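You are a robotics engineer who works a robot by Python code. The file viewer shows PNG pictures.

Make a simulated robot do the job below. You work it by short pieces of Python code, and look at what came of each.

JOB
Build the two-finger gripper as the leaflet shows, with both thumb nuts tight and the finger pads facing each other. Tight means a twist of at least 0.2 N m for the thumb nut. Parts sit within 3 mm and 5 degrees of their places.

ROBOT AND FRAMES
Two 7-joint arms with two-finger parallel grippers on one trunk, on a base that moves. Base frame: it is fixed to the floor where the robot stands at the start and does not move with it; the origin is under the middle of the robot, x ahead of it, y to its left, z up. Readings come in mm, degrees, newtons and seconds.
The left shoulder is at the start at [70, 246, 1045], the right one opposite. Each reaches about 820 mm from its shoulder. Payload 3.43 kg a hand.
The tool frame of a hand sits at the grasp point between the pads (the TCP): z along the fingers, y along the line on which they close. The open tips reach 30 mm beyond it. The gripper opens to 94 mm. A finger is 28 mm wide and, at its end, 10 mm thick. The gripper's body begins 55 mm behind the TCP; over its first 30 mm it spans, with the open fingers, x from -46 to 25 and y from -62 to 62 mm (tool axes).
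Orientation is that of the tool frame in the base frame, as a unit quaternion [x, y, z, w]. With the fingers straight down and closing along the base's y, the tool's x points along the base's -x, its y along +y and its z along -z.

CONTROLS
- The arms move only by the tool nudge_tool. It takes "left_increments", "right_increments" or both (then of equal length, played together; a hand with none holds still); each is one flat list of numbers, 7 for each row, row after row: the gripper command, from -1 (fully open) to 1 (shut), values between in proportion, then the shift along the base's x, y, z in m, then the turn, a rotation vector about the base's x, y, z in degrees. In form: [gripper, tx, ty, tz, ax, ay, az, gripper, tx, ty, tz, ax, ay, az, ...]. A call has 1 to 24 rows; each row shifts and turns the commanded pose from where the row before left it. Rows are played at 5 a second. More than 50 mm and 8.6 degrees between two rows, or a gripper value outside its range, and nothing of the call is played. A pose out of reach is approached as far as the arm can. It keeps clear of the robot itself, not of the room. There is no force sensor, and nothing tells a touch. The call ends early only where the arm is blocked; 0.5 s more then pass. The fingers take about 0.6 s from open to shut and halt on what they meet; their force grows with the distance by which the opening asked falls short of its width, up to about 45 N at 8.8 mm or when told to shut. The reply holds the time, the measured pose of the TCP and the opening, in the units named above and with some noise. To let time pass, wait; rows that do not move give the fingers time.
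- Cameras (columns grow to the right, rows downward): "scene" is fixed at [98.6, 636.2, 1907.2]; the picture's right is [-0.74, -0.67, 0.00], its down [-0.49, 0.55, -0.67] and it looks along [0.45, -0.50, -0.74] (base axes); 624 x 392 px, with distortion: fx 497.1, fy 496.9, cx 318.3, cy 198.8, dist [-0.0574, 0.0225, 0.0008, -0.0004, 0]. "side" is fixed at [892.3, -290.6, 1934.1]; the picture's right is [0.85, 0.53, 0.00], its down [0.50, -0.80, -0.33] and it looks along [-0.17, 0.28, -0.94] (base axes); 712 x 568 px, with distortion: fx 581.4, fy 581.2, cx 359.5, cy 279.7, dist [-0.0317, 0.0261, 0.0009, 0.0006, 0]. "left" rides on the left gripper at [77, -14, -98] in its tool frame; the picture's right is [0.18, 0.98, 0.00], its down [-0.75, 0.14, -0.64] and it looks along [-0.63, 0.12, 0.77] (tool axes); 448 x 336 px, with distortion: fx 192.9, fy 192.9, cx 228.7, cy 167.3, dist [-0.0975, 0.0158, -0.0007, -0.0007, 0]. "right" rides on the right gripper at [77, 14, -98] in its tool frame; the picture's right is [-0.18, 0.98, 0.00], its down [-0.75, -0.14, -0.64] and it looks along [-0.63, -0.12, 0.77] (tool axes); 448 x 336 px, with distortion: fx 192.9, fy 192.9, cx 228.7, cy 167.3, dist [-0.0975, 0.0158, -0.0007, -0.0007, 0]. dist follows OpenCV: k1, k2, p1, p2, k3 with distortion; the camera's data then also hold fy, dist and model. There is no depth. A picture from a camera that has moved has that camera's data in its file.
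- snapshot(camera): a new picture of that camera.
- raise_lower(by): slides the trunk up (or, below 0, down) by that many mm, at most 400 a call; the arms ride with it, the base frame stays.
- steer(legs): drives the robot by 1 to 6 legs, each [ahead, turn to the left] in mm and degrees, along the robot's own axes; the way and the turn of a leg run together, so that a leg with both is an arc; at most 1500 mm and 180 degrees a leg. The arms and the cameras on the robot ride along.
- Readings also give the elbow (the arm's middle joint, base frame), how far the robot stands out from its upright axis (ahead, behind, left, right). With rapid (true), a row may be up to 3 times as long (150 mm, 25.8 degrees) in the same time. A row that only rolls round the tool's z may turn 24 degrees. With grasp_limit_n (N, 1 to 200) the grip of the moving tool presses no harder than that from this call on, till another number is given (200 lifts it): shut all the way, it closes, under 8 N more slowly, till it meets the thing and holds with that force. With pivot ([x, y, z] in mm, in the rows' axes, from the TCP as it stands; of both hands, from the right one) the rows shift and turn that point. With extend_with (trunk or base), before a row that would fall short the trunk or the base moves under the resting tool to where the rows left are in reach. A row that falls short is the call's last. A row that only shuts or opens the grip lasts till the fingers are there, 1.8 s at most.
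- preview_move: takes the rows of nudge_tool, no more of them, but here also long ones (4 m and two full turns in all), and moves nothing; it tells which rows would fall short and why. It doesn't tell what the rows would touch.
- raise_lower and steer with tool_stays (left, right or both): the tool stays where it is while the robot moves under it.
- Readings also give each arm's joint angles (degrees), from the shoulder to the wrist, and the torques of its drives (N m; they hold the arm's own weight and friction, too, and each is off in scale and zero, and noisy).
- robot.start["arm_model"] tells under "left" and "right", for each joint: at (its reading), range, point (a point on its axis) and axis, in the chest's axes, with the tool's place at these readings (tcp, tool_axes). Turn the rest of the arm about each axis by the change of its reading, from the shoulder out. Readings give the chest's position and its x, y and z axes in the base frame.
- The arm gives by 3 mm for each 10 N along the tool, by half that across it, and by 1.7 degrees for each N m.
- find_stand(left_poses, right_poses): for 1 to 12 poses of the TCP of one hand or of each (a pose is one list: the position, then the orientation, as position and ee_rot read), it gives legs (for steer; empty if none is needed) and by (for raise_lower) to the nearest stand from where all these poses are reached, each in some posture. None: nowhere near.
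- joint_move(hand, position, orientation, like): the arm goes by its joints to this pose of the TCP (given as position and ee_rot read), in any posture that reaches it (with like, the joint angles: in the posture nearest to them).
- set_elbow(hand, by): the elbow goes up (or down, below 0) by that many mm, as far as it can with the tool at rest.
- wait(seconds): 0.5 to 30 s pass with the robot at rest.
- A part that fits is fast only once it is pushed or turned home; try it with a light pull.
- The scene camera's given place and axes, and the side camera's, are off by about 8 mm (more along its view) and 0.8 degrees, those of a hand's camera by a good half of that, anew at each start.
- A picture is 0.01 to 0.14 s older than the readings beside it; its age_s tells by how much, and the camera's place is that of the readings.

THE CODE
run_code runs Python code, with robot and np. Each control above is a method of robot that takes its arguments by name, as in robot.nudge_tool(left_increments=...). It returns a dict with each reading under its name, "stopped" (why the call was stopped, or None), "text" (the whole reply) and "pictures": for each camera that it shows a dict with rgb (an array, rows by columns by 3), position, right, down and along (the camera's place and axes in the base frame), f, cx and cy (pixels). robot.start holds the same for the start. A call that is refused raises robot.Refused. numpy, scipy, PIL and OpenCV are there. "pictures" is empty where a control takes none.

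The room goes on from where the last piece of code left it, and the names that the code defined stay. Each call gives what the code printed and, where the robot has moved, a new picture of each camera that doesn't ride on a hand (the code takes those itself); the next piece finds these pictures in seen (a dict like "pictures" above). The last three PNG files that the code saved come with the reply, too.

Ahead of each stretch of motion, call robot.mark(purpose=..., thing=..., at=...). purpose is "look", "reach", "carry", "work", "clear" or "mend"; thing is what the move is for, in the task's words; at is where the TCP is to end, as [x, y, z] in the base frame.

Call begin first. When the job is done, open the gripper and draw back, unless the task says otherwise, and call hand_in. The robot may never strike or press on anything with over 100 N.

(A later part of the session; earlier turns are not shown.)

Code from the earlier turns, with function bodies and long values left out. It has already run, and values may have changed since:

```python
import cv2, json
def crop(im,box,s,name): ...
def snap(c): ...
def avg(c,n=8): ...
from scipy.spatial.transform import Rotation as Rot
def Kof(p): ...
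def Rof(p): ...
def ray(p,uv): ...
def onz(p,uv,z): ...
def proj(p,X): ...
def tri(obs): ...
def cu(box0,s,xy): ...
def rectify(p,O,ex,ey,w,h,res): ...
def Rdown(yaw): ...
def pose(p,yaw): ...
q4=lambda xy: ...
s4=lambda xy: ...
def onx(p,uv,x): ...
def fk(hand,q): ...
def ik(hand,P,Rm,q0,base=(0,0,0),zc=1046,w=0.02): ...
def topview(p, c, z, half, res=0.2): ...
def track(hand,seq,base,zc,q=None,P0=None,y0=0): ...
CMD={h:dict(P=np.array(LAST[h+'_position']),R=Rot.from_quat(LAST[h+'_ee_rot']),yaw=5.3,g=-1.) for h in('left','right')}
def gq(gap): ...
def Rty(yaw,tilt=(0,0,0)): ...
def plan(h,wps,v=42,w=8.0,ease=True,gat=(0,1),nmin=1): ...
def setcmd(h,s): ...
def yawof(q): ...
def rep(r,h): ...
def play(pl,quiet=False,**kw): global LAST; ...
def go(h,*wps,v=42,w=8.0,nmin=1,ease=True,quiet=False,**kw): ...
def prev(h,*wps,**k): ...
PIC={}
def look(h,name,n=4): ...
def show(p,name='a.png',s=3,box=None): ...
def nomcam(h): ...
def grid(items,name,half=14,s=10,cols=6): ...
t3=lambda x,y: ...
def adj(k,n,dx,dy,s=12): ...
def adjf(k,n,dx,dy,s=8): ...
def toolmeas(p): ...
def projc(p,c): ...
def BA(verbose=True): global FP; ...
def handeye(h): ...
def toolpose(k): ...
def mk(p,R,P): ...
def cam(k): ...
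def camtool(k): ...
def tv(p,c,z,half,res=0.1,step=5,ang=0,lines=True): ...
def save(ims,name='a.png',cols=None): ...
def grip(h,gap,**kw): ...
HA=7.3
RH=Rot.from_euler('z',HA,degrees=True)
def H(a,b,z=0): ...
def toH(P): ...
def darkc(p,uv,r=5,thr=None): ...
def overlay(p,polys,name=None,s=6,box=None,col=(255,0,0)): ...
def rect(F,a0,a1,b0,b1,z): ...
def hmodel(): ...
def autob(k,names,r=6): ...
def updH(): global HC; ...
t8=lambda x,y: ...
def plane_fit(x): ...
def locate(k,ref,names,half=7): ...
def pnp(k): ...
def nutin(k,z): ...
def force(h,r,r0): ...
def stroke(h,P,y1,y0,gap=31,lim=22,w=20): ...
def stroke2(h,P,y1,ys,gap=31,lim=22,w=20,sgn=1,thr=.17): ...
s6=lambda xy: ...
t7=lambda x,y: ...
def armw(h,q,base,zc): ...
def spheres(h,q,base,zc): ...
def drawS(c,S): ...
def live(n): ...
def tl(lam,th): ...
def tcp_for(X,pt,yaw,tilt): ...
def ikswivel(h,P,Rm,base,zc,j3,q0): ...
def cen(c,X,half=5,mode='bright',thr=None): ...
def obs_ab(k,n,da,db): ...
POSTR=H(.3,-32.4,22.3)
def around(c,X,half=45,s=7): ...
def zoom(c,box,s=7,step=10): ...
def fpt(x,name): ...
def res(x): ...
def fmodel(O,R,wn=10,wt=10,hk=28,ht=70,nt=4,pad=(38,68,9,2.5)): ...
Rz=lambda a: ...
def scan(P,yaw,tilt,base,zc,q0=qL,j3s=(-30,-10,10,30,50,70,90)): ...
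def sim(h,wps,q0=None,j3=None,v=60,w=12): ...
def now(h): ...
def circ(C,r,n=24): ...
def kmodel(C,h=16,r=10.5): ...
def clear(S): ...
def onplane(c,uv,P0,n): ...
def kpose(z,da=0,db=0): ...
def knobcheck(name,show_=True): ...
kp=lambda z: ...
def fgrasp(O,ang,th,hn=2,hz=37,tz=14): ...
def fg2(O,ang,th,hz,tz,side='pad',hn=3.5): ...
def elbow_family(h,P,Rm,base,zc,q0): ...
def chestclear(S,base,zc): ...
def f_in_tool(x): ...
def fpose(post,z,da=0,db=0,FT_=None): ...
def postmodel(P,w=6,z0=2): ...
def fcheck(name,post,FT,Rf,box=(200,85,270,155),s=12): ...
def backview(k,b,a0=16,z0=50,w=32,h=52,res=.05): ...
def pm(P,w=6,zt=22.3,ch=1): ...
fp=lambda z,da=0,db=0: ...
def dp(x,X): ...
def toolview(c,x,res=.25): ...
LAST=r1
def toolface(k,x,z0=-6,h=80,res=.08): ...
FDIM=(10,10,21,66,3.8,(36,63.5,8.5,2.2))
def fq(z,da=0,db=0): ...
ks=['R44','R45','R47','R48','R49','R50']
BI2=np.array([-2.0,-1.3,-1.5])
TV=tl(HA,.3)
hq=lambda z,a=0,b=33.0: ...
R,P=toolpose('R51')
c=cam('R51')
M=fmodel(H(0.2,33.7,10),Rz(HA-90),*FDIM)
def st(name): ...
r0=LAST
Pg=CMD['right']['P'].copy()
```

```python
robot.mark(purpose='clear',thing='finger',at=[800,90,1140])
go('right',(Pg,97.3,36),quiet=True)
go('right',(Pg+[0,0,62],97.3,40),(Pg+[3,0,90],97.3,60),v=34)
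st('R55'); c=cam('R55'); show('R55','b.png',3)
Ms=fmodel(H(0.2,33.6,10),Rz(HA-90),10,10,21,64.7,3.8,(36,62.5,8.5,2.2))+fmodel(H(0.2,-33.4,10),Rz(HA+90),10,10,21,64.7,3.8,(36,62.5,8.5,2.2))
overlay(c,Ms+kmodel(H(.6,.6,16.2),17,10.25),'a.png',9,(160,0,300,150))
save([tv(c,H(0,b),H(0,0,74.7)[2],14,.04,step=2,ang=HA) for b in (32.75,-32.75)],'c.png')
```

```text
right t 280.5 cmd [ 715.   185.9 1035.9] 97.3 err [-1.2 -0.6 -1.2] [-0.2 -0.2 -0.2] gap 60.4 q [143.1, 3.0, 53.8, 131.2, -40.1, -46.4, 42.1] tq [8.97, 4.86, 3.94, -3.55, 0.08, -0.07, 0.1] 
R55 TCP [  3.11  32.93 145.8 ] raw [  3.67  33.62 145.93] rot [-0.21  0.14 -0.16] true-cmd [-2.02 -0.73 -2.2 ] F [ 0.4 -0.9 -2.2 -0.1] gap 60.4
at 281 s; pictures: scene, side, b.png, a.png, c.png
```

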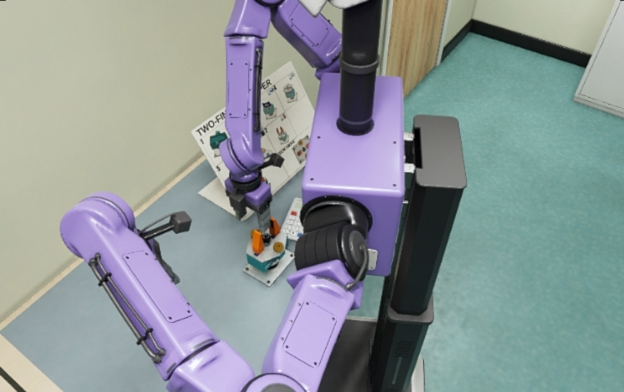

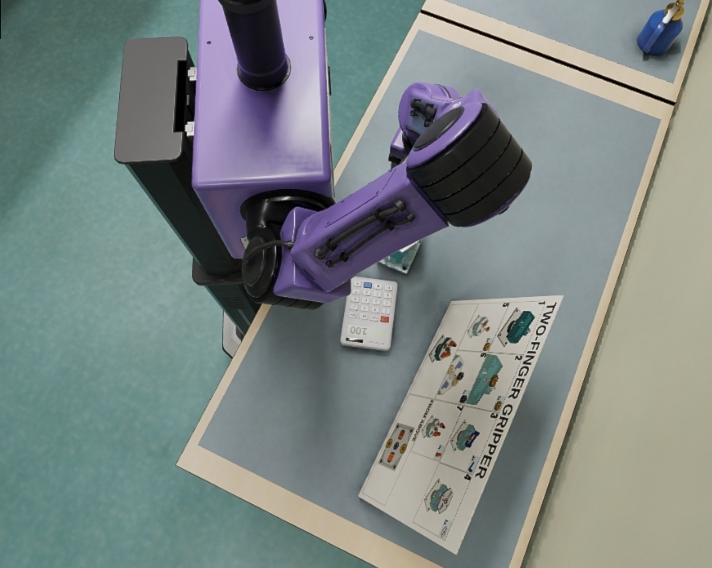

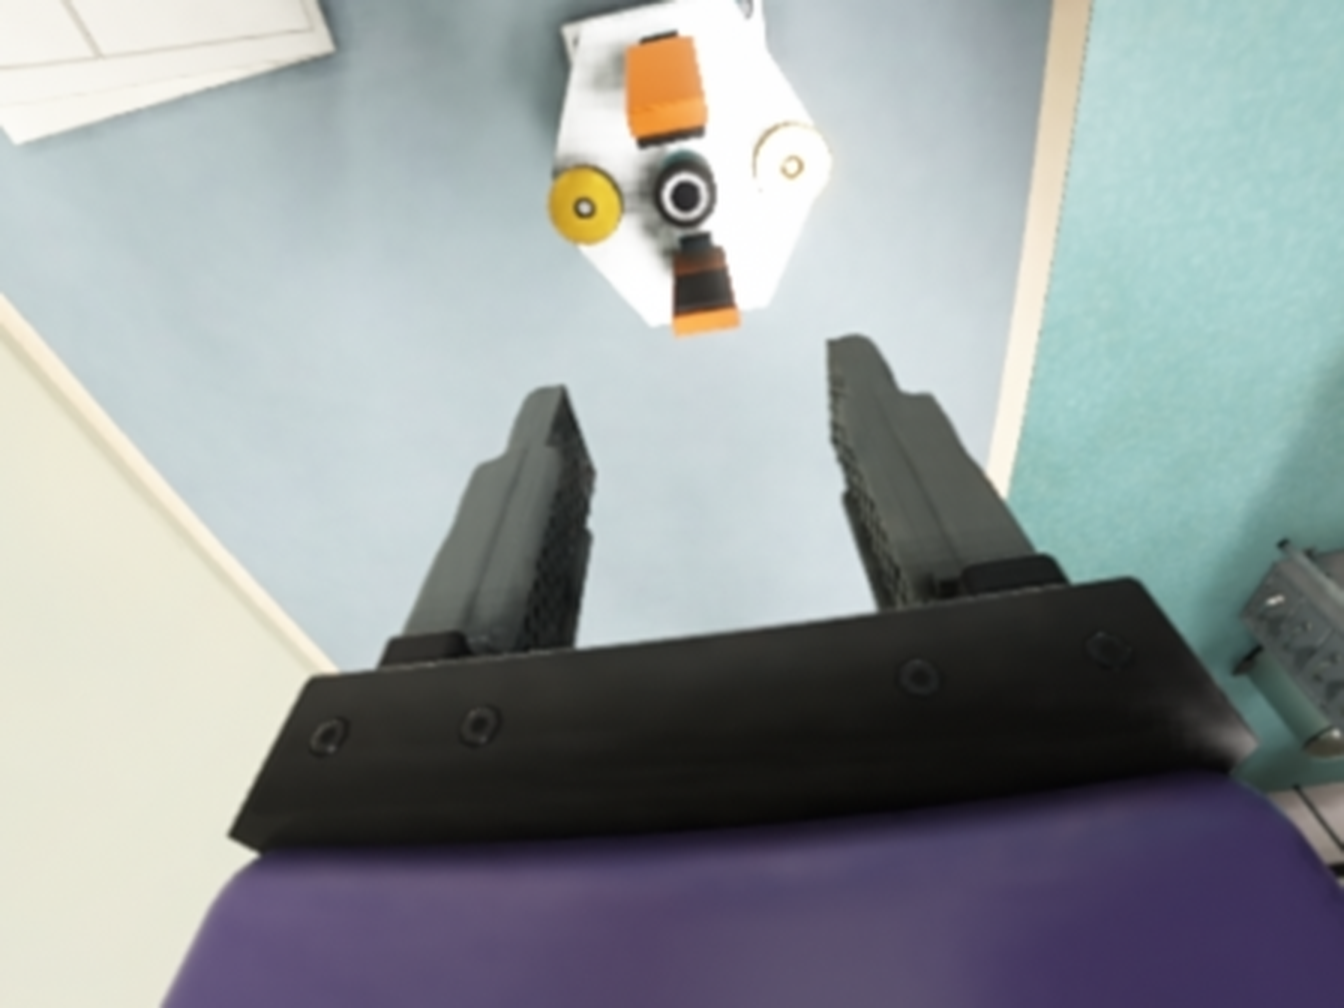

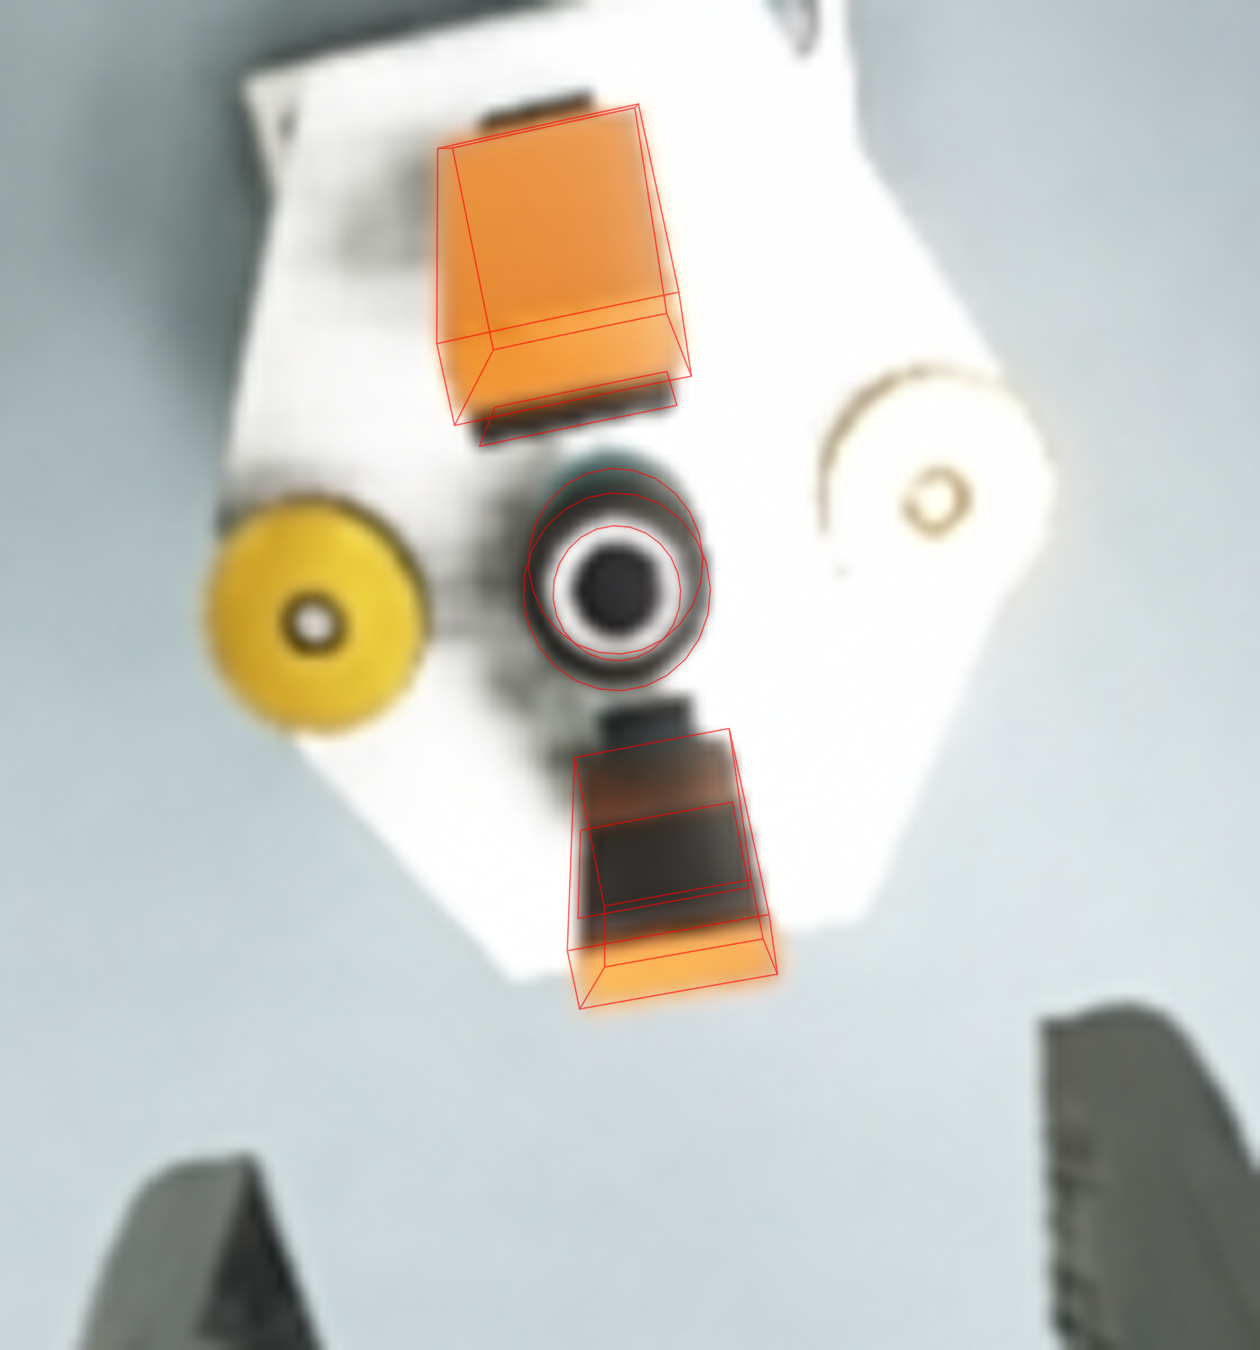

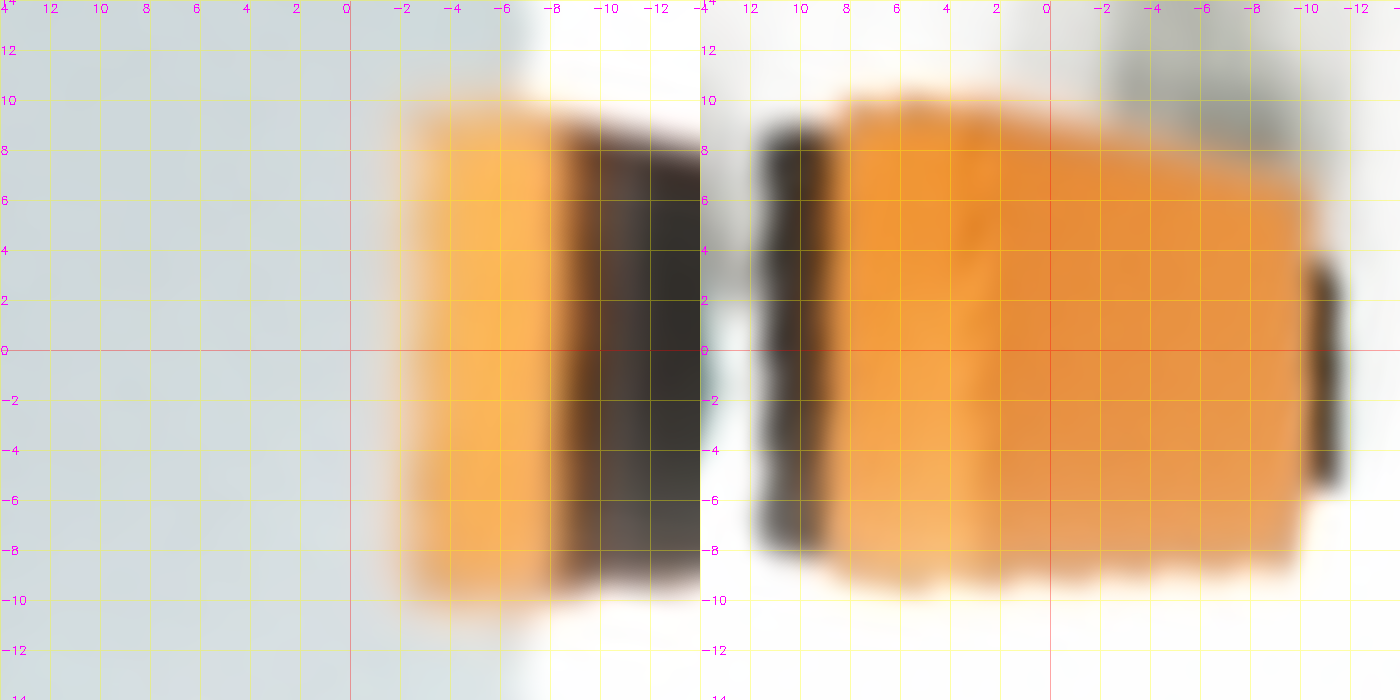

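```python
go('right',((760,150,1100),99,80),((860,-10,1150),100,94),v=42); now('right')
sd=live('side'); sc=live('scene')
s0=robot.start['pictures']
box=(300,160,640,568)
A=cv2.resize(s0['side']['rgb'][box[1]:box[3],box[0]:box[2]],None,fx=2.4,fy=2.4,interpolation=cv2.INTER_CUBIC);B=cv2.resize(sd['rgb'][box[1]:box[3],box[0]:box[2]],None,fx=2.4,fy=2.4,interpolation=cv2.INTER_CUBIC)
save([A,B],'a.png')
save([zoom(s0['scene'],(180,50,350,300),4,50),zoom(sc,(180,50,350,300),4,50)],'b.png')
save([zoom(sc,around(sc,H(0,0,10),36),12),zoom(sd,around(sd,H(0,0,10),48),9)],'c.png')
```

```text
right t 282.8 cmd [ 860.  -10. 1150.] 100.0 err [-65.9 104.6 -33. ] [-0.2 -0.1 -0.8] gap 92.1 q [156.7, 38.3, 45.3, 143.9, -32.7, -70.1, 30.0] tq [8.3, -1.07, 4.18, -3.97, -0.02, -0.02, 0.14] 
clear(leaflet,idx,wall,table) [194, 22, 294, 366, 225, 22] elbow [872.5, -193.7, 1460.9]
at 283 s; pictures: scene, side, a.png, b.png, c.png
```

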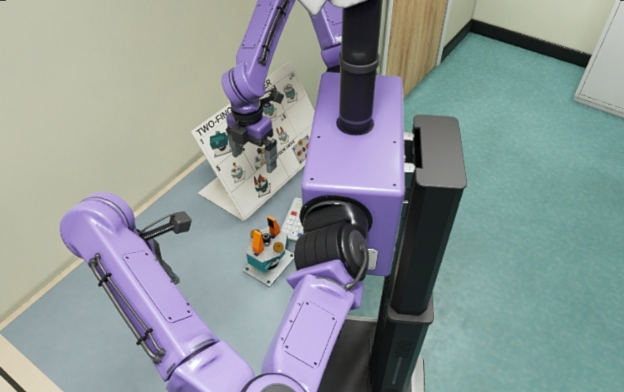

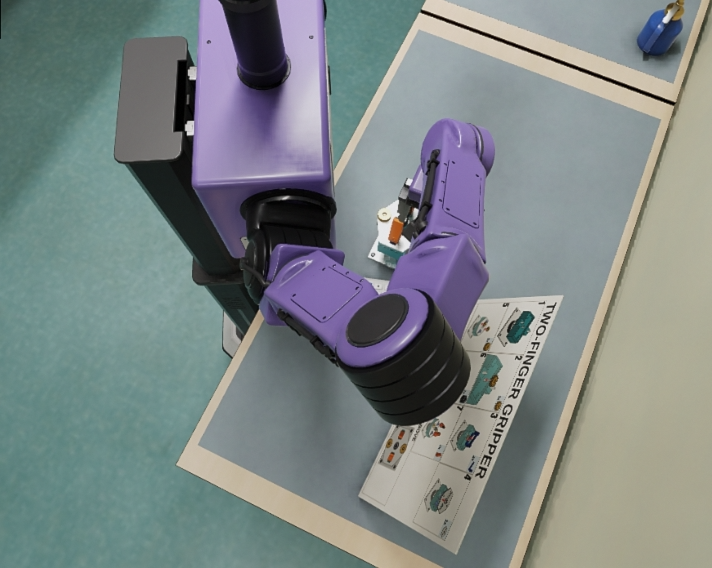

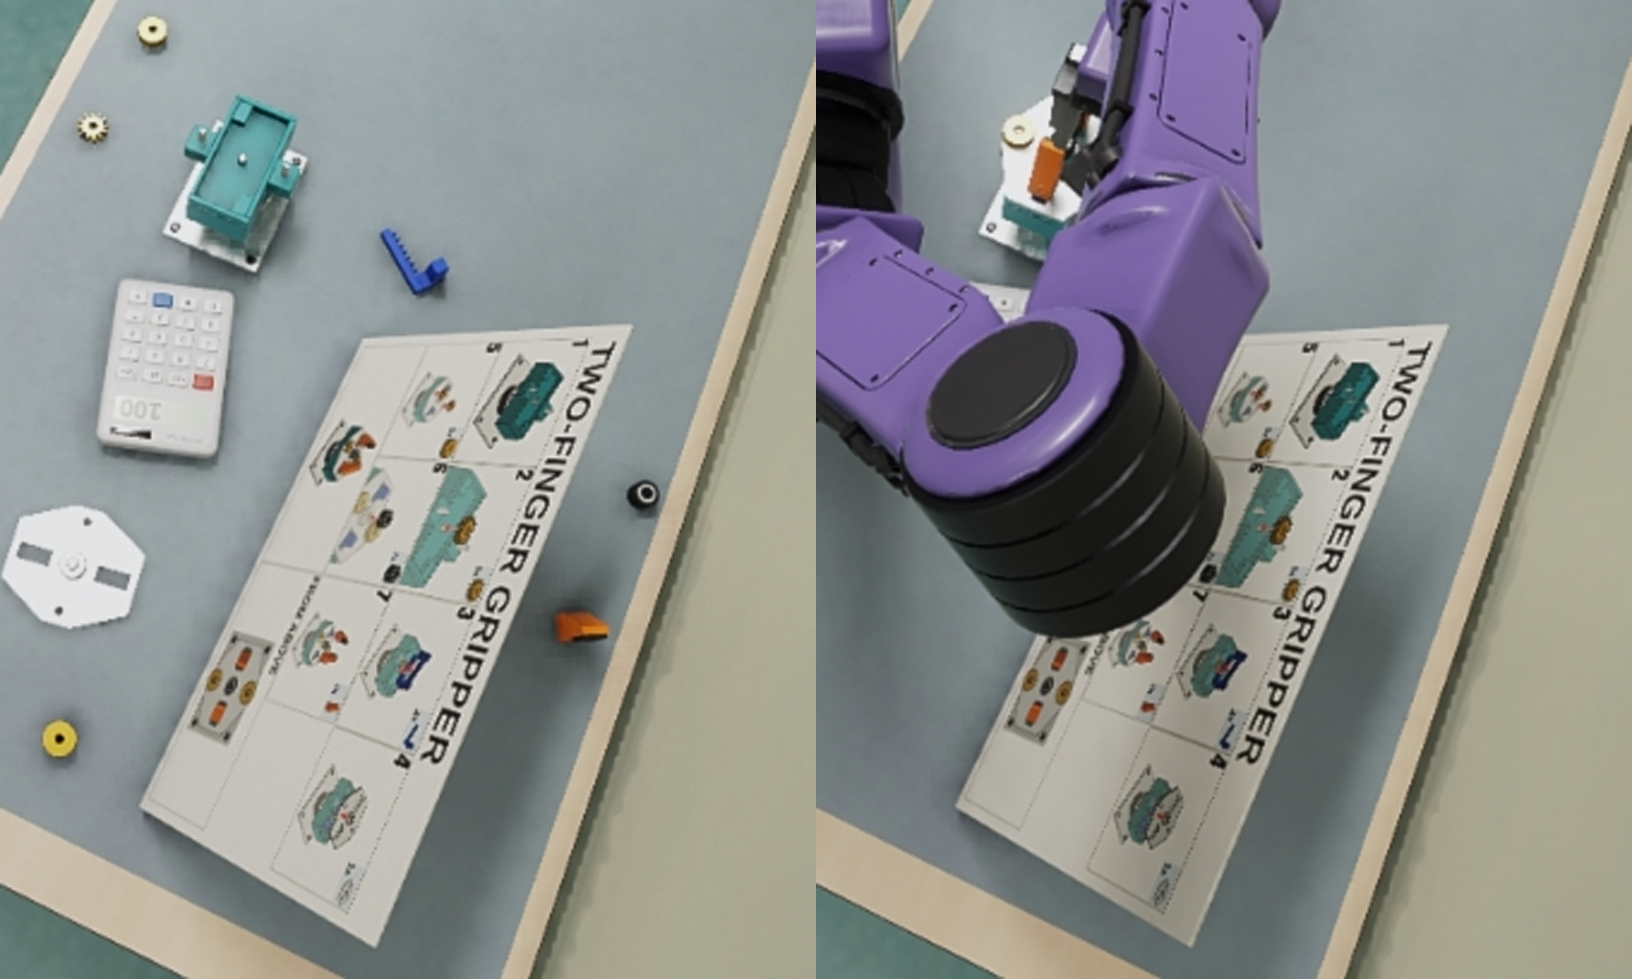

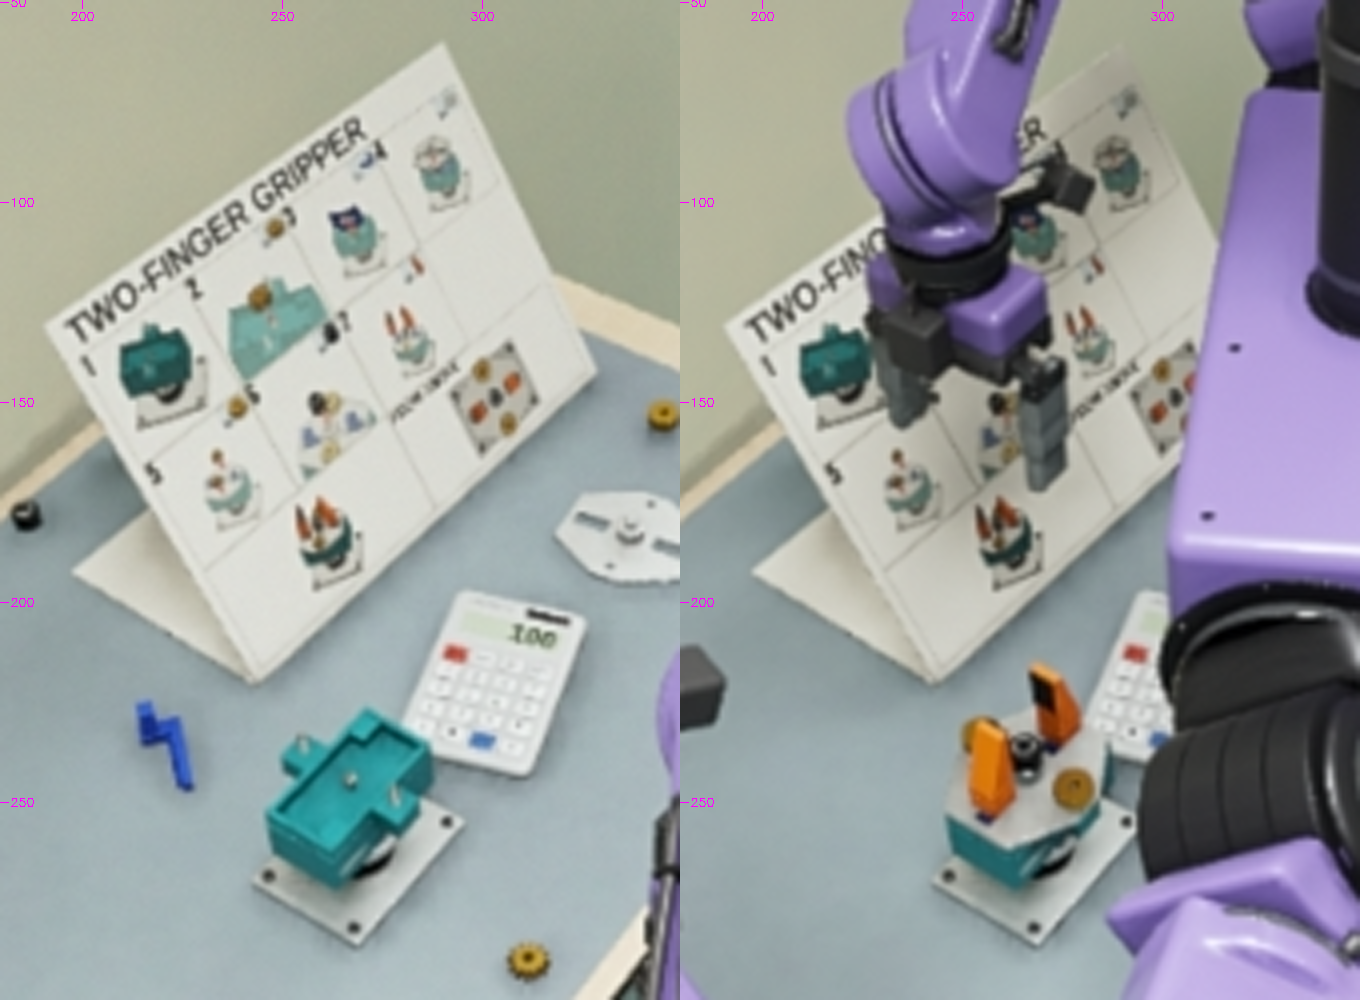

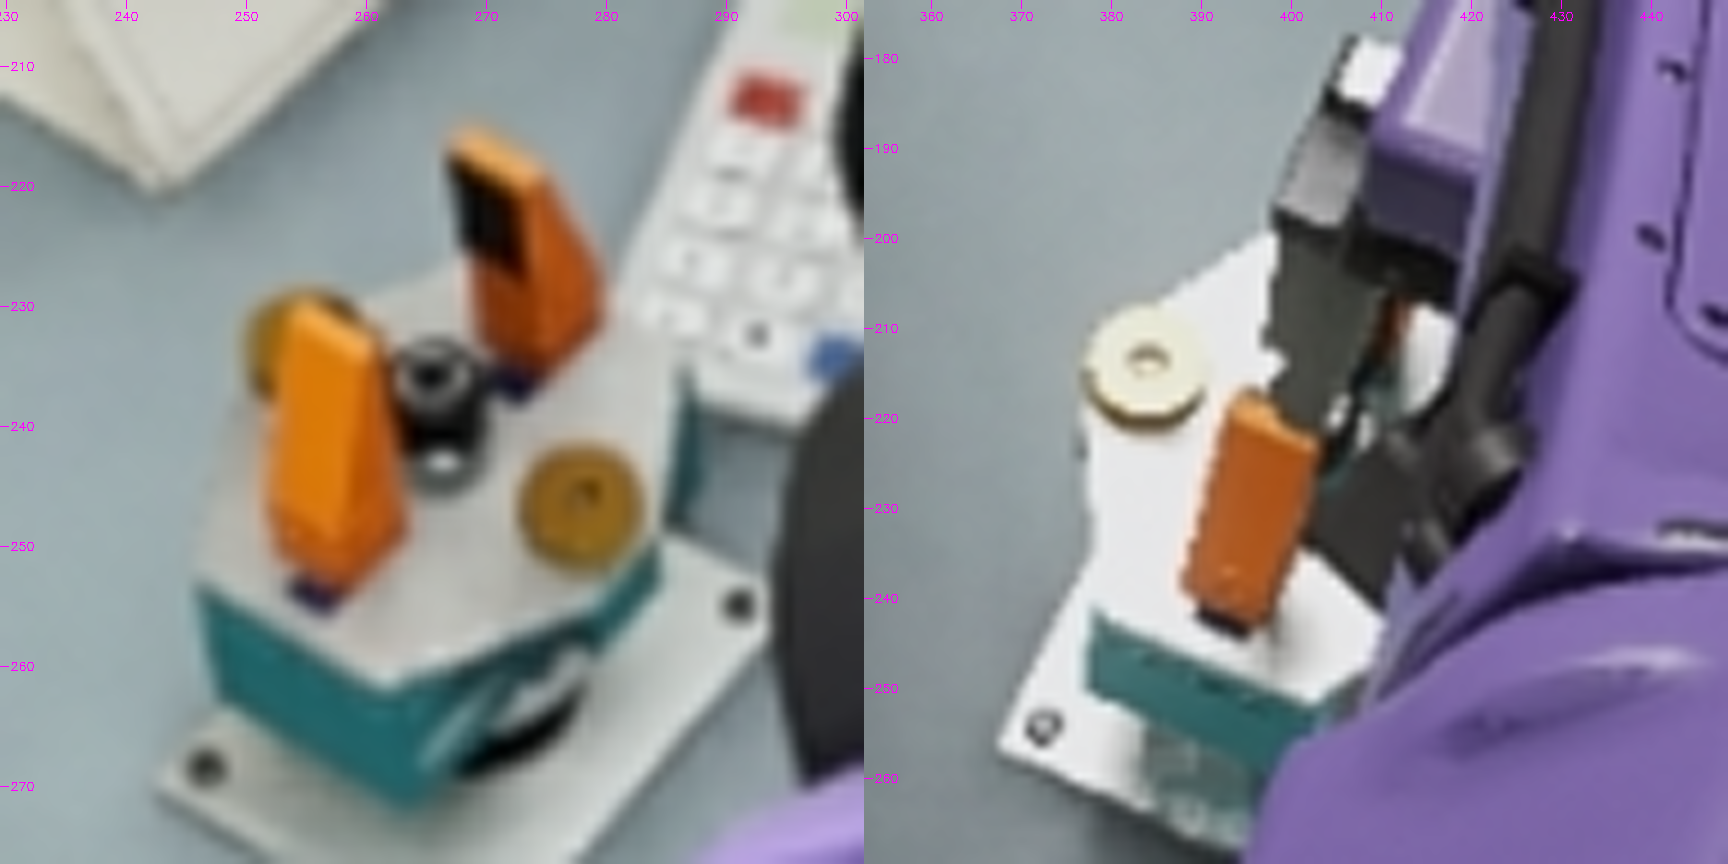

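```python
print(LAST['text'])
for h in('left','right'):
    tip=np.array(LAST[h+'_position'])+Rot.from_quat(LAST[h+'_ee_rot']).apply([0,0,30]); print(h,'tips to assembly top',np.linalg.norm(tip-H(0,0,75)).round())
```

```text
clock: 282.8
left_position: [577.4, 480.2, 1209.5]
left_ee_rot: [-0.51, 0.85, -0.069, -0.112]
left_finger_gap: 44.8
left_joint angles: [148.1, 80.7, 55.2, 123.3, 70.3, 140.6, -161.4]
left_joint torques: [8.58, -8.29, 9.32, -1.97, 0.17, 0.3, 0.1]
left_elbow: [275.7, 531.0, 1299.4]
right_position: [794.1, 94.6, 1117.0]
right_ee_rot: [0.761, -0.648, 0.0, 0.003]
right_finger_gap: 92.1
right_joint angles: [156.7, 38.3, 45.3, 143.9, -32.7, -70.1, 30.0]
right_joint torques: [8.3, -1.07, 4.18, -3.97, -0.02, -0.02, 0.14]
right_elbow: [872.5, -193.7, 1460.9]
right hand out of reach, approached as far as the arm can: row 5 (row 5: joint 4 at its end (1 is at the shoulder); short by 27.0 mm and 0.0 degrees)
right joints allow a turn about the tool's z of: [160.0, -270.0]
trunk travel left (down, up): [-829.0, 11.0]
robot x, y, heading: [484.7, 30.0, 35.6]
stands out: [431.0, 272.0, 599.0, 485.0]
chest position: [486.8, 33.5, 1249.4]
chest axes: [[0.8133, 0.5819, -0.0001], [-0.5819, 0.8133, -0.0005], [-0.0002, 0.0005, 1.0]]
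left tips to assembly top 413.0
right tips to assembly top 158.0
at 283 s; pictures: none, as the robot has not moved
```

Request:
hand_in()

```text
Handed in.
```

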